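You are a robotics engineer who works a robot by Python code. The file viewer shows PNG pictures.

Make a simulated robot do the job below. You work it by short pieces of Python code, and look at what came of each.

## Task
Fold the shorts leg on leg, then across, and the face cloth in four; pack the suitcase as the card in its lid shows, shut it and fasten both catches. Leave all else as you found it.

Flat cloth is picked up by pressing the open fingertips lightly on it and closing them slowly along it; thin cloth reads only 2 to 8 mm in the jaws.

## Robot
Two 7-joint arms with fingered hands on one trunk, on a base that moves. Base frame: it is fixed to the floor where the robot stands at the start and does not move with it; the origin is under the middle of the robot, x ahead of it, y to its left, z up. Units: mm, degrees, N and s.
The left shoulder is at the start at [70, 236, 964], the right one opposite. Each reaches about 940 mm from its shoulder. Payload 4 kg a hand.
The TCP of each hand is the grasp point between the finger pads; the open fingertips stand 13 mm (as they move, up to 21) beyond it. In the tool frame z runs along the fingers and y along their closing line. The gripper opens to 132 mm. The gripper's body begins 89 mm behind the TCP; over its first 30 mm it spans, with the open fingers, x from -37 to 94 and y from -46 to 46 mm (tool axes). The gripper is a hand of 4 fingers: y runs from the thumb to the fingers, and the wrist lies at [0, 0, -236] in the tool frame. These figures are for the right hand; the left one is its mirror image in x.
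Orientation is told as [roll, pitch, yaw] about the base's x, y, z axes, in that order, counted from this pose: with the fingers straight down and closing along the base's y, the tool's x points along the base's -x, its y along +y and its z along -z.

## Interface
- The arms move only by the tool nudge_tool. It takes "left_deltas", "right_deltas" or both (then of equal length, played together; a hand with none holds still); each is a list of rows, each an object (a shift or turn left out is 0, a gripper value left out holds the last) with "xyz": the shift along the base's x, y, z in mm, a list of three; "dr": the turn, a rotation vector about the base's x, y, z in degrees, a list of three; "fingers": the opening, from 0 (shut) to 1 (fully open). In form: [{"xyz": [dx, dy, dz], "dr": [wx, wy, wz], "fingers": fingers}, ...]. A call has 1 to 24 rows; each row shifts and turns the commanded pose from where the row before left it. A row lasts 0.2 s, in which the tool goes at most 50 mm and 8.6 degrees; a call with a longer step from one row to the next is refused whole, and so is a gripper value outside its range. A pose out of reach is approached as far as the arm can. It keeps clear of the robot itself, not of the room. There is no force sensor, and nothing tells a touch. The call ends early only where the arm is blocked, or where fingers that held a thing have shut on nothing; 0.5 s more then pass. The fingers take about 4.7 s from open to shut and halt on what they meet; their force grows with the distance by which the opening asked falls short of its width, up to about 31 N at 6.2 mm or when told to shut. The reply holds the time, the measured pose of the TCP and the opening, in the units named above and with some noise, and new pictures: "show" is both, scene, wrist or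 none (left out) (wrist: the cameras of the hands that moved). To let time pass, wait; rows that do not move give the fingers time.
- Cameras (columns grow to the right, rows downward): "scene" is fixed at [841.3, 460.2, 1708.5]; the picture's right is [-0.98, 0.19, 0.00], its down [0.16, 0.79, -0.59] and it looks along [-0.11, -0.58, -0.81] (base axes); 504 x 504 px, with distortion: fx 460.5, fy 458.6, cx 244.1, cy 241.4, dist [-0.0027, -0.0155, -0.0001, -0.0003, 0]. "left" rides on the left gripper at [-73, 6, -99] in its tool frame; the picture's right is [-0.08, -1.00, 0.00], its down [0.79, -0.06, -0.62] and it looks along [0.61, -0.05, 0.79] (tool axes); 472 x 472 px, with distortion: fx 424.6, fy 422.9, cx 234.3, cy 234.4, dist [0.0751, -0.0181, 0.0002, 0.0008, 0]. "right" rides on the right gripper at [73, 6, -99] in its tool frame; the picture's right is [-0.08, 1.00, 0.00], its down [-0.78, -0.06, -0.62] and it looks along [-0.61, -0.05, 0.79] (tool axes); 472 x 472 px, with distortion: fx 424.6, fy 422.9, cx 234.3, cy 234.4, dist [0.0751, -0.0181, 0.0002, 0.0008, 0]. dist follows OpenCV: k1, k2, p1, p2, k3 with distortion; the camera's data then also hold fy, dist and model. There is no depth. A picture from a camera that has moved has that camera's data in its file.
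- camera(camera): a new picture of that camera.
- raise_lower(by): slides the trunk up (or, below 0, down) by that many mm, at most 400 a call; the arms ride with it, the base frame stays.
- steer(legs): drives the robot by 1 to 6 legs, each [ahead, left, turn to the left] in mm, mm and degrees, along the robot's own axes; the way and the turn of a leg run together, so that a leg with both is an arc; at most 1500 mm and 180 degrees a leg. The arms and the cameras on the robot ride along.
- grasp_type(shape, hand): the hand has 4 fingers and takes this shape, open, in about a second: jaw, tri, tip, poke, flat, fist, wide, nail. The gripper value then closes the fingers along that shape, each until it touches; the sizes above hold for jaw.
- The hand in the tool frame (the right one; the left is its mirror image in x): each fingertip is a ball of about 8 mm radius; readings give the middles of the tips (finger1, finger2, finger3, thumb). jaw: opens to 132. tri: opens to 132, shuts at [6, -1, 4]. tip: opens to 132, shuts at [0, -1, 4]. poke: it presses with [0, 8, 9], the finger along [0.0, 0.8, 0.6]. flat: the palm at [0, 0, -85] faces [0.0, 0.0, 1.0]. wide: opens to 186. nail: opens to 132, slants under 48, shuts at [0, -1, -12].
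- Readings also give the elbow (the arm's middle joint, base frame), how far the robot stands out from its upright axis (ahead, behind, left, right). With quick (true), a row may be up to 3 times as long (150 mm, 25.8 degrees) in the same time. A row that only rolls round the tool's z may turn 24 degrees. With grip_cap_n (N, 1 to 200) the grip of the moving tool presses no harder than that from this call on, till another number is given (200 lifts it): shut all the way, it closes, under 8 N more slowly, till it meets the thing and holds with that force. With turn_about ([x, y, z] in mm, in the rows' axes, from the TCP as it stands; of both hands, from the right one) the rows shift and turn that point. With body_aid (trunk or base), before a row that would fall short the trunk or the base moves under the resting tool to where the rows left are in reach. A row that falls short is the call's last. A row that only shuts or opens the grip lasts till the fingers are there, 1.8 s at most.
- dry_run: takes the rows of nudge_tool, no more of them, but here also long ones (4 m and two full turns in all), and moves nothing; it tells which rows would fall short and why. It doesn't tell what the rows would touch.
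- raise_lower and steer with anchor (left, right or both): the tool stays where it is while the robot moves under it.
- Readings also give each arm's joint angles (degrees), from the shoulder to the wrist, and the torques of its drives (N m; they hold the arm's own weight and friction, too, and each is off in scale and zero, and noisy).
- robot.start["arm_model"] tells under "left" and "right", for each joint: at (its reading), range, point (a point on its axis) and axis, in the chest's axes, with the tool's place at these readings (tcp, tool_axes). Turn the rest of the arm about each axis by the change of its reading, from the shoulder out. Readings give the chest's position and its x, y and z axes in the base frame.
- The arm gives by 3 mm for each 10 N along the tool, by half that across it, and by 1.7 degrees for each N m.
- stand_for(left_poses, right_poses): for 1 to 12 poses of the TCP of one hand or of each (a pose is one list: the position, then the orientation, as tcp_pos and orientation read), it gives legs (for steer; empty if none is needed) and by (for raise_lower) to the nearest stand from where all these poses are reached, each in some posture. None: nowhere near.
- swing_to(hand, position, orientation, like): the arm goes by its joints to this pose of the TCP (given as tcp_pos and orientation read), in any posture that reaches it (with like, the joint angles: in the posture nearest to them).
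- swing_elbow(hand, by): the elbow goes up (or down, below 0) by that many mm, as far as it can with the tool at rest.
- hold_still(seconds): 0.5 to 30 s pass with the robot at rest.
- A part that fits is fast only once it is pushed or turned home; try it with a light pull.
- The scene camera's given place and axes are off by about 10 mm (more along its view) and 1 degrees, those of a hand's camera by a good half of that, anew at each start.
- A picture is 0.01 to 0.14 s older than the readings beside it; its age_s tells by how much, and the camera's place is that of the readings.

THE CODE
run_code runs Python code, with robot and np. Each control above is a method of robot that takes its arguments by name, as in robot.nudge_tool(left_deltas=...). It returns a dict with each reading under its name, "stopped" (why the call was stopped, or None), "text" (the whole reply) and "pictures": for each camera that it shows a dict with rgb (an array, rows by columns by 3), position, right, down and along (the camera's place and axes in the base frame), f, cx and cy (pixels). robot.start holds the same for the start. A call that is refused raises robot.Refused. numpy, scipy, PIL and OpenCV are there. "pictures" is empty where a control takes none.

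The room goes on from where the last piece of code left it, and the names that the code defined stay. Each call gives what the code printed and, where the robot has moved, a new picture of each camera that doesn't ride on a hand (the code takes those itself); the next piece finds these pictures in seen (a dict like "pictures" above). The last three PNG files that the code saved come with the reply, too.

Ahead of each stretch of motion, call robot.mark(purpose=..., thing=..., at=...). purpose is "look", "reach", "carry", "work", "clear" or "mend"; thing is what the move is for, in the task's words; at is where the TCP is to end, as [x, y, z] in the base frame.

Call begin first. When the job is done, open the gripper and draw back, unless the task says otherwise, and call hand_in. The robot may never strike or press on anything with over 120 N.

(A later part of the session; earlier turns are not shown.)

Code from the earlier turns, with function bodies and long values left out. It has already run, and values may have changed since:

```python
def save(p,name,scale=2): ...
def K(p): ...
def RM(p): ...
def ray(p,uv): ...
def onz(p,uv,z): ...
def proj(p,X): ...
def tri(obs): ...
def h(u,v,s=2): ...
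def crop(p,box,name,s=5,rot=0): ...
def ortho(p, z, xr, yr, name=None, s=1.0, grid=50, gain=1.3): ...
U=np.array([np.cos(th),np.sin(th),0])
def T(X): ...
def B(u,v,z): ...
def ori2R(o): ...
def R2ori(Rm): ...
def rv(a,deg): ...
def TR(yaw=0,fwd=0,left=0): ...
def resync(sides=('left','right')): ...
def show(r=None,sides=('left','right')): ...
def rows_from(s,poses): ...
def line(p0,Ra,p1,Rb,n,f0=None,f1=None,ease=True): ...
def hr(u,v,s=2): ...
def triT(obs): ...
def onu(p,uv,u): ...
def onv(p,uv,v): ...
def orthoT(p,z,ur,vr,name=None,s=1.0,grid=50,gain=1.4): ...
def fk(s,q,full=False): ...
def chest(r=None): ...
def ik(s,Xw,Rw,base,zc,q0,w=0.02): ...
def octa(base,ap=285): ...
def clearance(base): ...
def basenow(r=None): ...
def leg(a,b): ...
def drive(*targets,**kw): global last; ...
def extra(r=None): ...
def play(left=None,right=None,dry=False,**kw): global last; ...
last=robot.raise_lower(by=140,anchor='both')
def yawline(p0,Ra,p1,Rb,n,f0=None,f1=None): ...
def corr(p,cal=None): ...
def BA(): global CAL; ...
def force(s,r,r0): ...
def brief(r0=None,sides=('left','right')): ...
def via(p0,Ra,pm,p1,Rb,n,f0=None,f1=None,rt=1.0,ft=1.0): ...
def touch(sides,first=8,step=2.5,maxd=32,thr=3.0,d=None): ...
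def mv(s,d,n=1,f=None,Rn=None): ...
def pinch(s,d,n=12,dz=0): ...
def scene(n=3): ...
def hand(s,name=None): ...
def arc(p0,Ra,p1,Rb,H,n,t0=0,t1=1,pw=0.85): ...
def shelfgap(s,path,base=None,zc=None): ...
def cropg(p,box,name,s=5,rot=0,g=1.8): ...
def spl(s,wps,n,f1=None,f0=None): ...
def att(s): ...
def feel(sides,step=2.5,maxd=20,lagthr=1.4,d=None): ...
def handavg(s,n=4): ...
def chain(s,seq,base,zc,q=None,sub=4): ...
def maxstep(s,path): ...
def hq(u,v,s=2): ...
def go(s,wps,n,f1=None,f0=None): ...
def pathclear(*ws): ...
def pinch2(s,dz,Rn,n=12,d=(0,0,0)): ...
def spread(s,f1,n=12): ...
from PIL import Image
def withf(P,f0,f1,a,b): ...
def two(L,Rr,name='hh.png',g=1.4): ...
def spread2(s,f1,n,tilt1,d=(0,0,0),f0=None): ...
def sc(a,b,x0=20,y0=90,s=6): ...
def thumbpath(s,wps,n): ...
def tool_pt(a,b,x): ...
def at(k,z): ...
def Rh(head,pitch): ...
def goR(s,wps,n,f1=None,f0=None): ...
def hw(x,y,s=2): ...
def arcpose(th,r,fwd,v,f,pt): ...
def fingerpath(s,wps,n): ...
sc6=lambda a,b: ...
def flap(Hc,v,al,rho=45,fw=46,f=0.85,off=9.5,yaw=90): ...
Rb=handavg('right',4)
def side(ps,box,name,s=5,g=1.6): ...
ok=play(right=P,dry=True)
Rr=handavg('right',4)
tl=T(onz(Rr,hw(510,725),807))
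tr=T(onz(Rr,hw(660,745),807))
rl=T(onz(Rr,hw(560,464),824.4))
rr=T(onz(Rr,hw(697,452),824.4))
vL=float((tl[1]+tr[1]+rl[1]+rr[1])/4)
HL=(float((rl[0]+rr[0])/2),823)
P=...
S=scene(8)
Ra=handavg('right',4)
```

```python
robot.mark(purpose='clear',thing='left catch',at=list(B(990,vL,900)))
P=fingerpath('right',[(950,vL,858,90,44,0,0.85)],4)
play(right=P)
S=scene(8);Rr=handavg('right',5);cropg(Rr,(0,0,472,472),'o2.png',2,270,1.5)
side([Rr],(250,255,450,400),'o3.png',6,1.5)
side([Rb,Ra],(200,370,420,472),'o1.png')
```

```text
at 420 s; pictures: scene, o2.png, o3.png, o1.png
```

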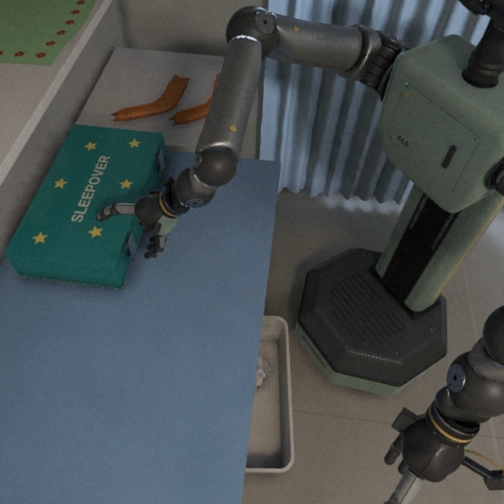

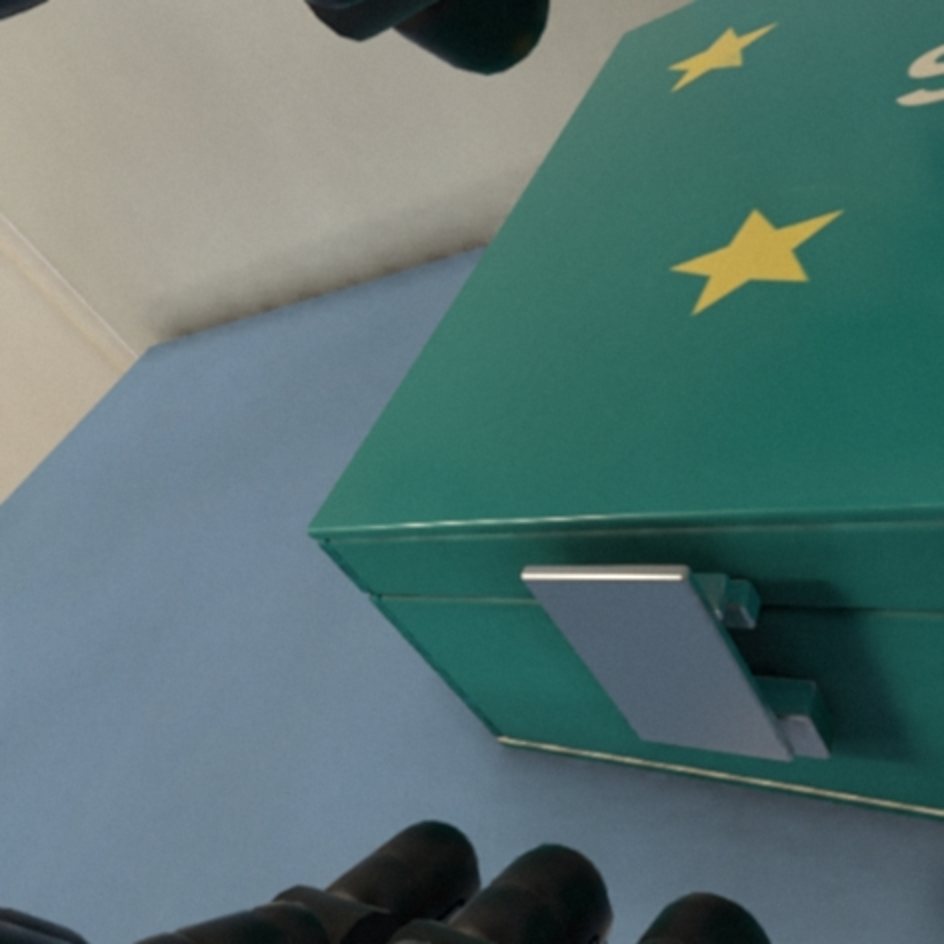

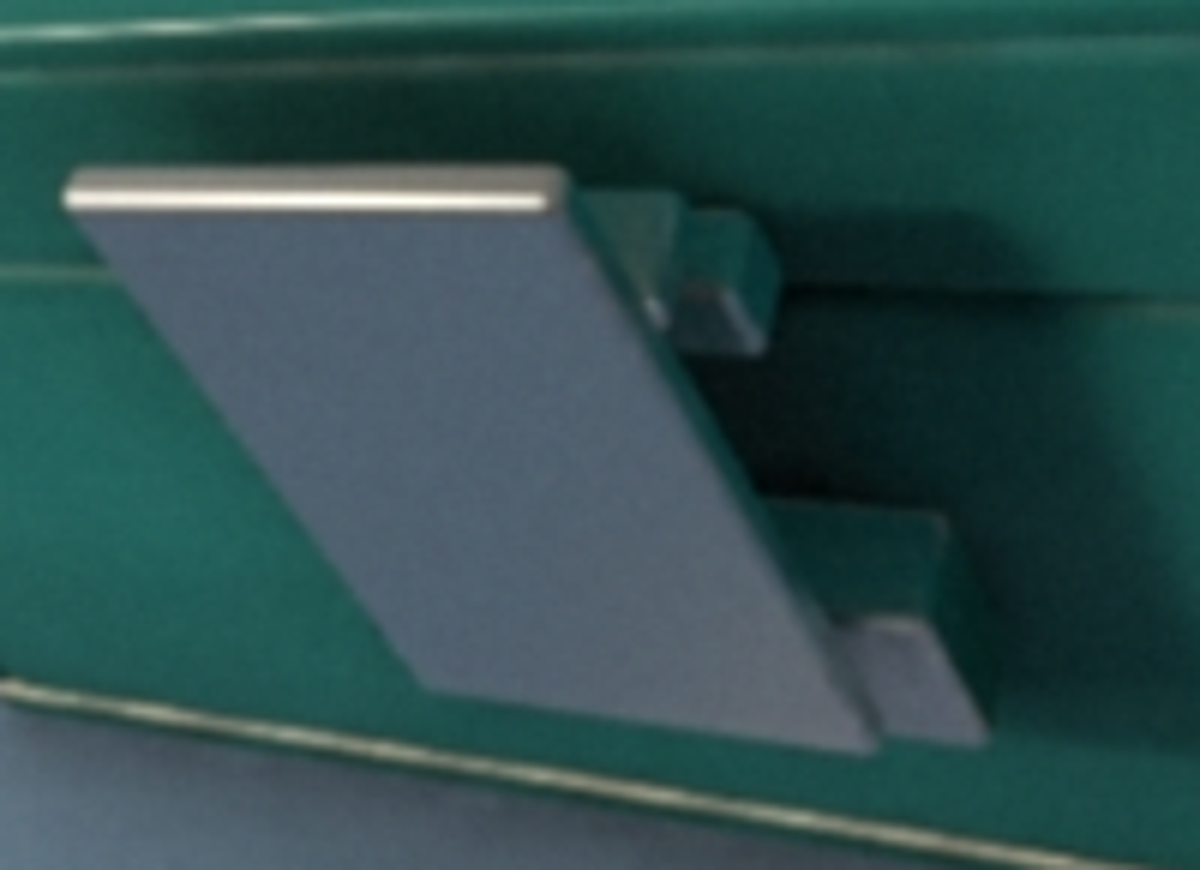

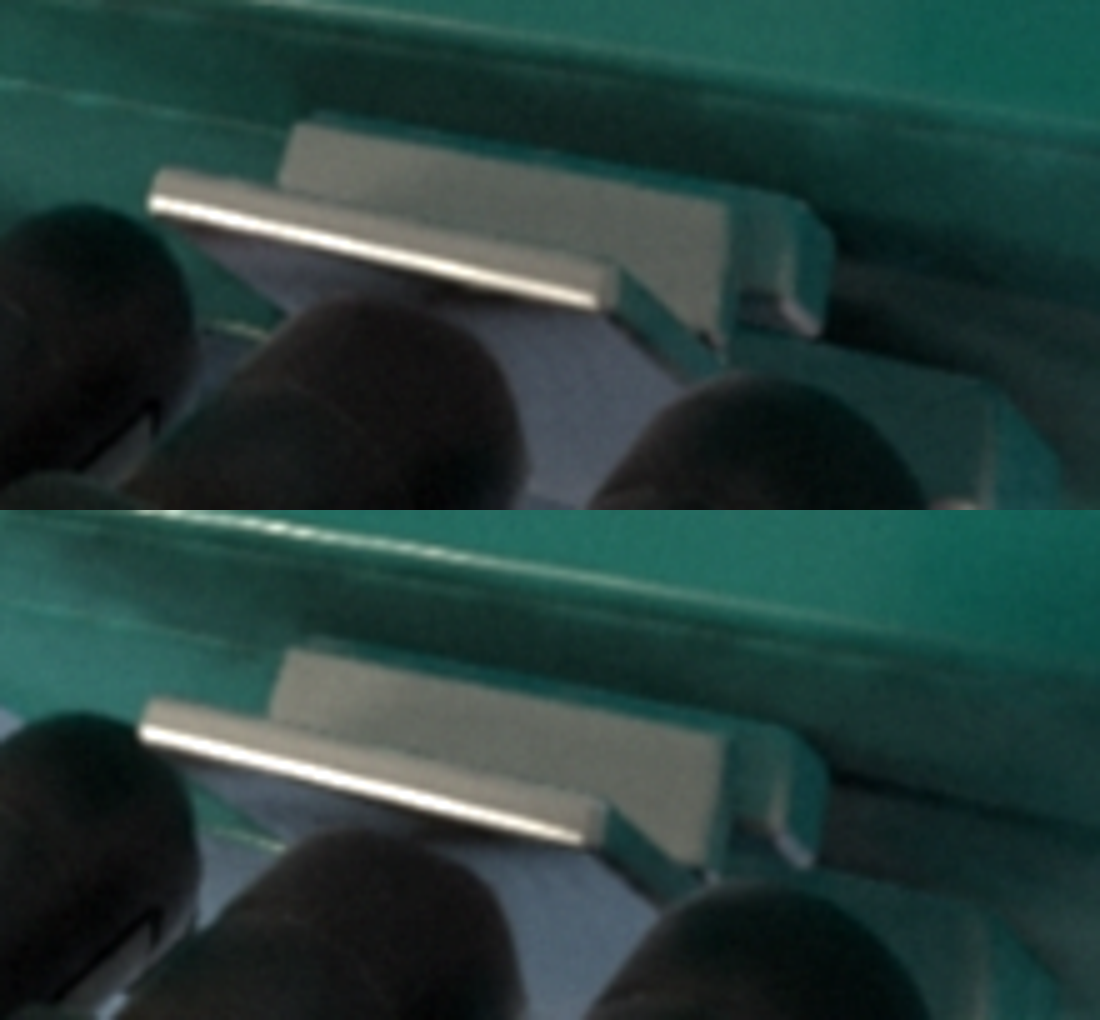

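```python
def ang(p,q,vv):
    a=T(onv(Rr,hw(*p),vv));b=T(onv(Rr,hw(*q),vv));return a,b,round(float(np.degrees(np.arctan2(a[2]-b[2],b[0]-a[0]))),1)
z6=lambda x,y:(2*(250+x/6),2*(255+y/6))
print('flap right edge',ang(z6(556,210),z6(873,752),107))
print('flap left edge',ang(z6(64,207),z6(422,686),137))
print('case corner',ang((371,597),(499,738),199))
print('block edge',ang(z6(925,622),z6(988,742),103))
for uv in ((499,743),(940,820)): print('wall foot',T(onz(Rr,hw(*uv),783.5)))
```

```text
flap right edge (array([995.8, 107. , 876.1]), array([996. , 107. , 822.9]), 89.8)
flap left edge (array([996. , 137. , 875.7]), array([996.2, 137. , 822.5]), 89.7)
case corner (array([1008.3,  199. ,  852.1]), array([1008.2,  199. ,  786.9]), 90.1)
block edge (array([1001.4,  103. ,  829.2]), array([1001.3,  103. ,  815.5]), 90.5)
wall foot [1008.3  201.   783.5]
wall foot [1007.4   91.2  783.5]
at 420 s; pictures: none, as the robot has not moved
```

```python
robot.mark(purpose='clear',thing='suitcase',at=list(B(790,150,930)))
P=go('right',[(900,130,915,92,35,10),(790,150,930,95,20,22)],9,f1=1.0,f0=0.85)
if play(right=P,dry=True): play(right=P)
S=scene(8)
s0=robot.start['pictures']['scene']['rgb']
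Image.fromarray(np.clip(np.hstack([s0,S['rgb']])*1.3,0,255).astype(np.uint8)).resize((2016,1008),Image.LANCZOS).save('o1.png')
cropg(S,(0,100,220,300),'o2.png',5,0,1.4)
brief()
```

```text
every row is in reach
l T [453.2 566.2 969. ] err [ 0.2  0.3 -0.2] gap 80.4 F  tipz [5.8 4.6 5.6 4.6] tipy [ 49.8  49.3  48.7 -49.6]
r T [790.  149.5 929.4] err [ 0.  -0.5 -0.6] gap 129.9 F  tipz [5.1 4.7 4.8 2.7] tipy [ 74.1  73.7  73.7 -76.6]
at 422 s; pictures: scene, o2.png
```

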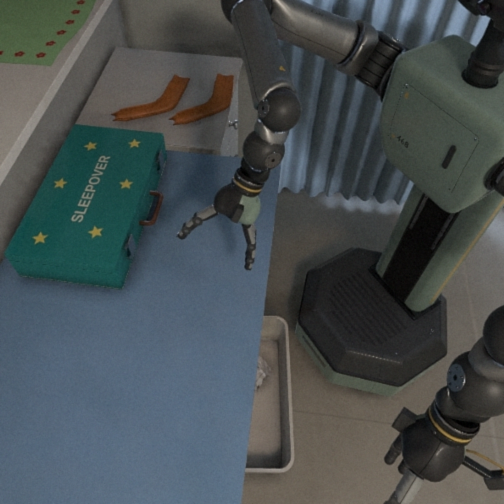

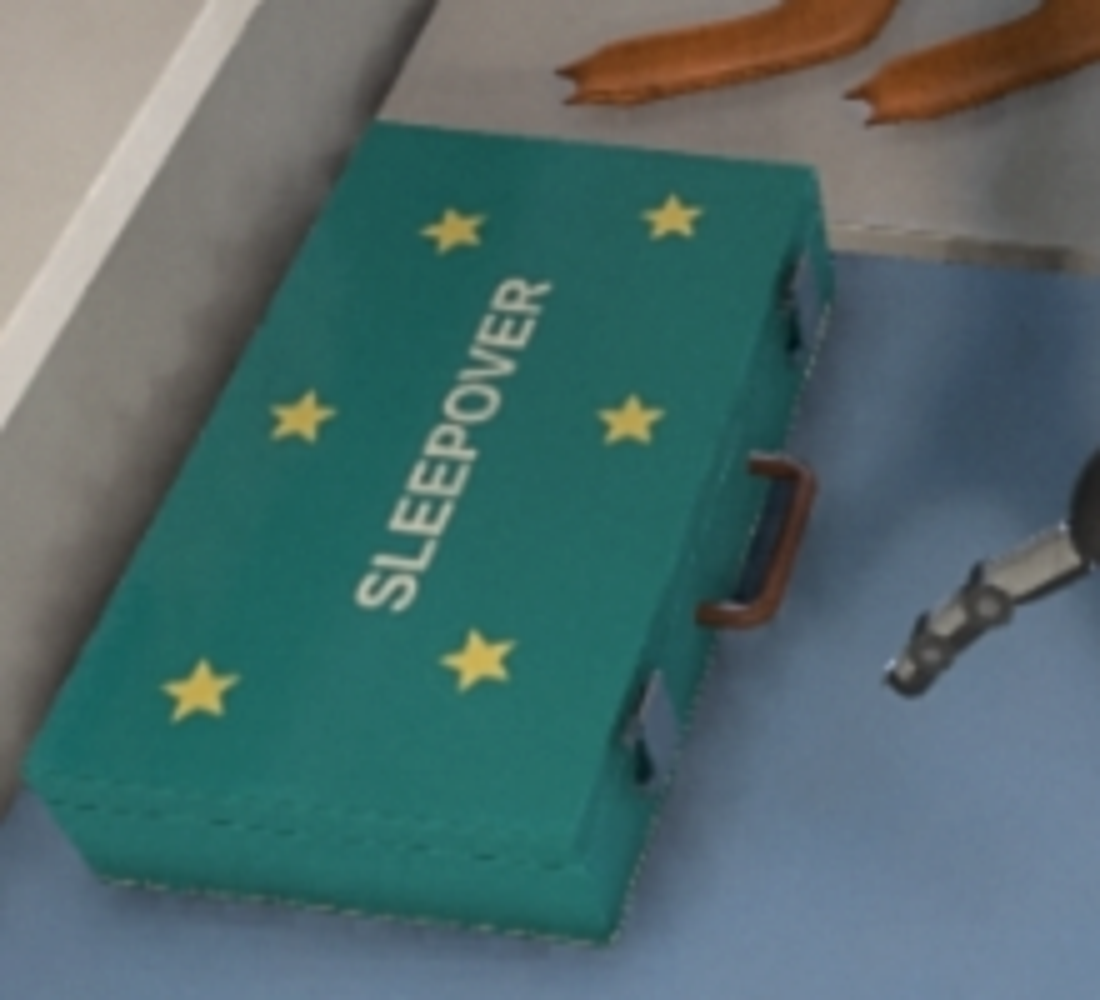

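```python
Image.fromarray(np.clip(np.hstack([s0,S['rgb']])*1.3,0,255).astype(np.uint8)).resize((1512,756),Image.LANCZOS).save('cmp.png')
```

```text
at 422 s; pictures: cmp.png
```

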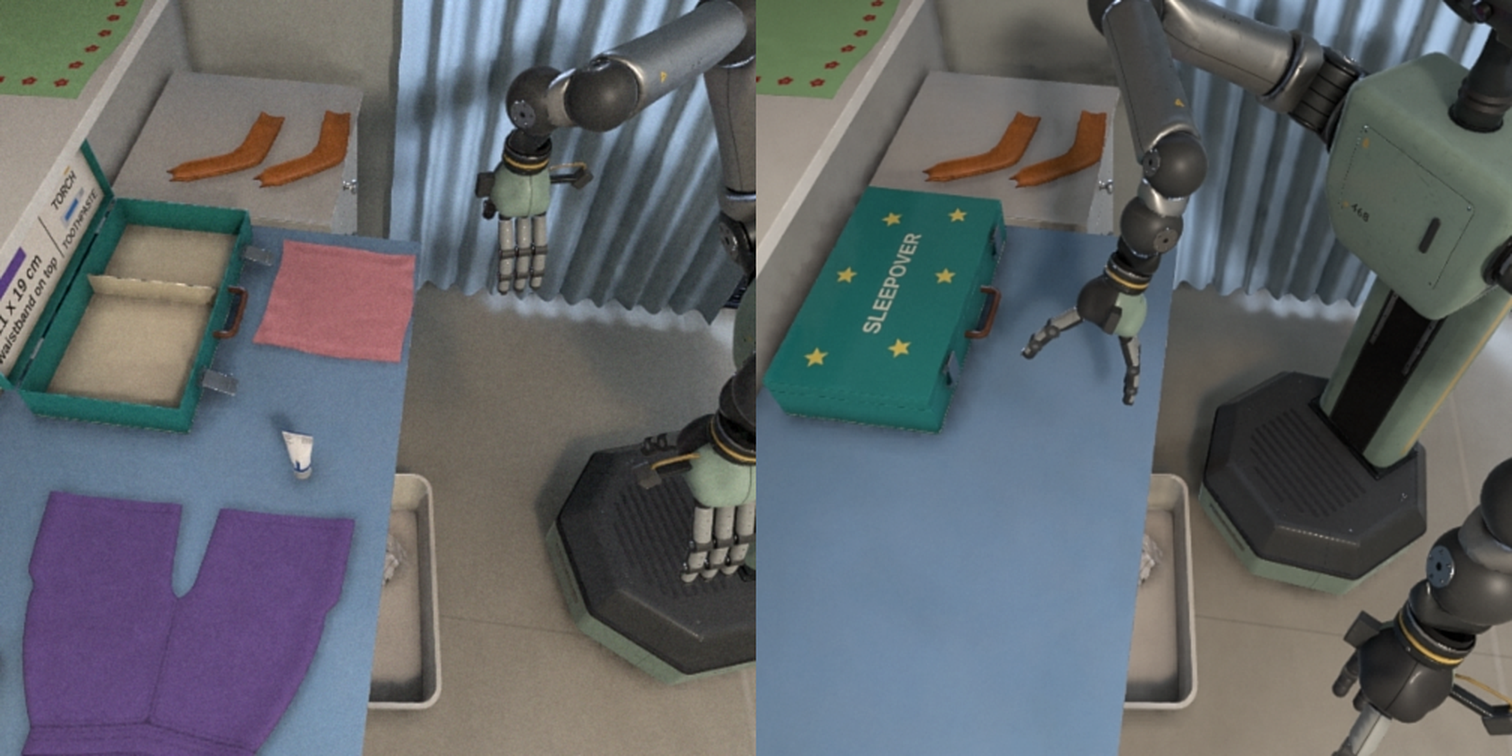

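Request:
hand_in()

```text
Handed in.
```

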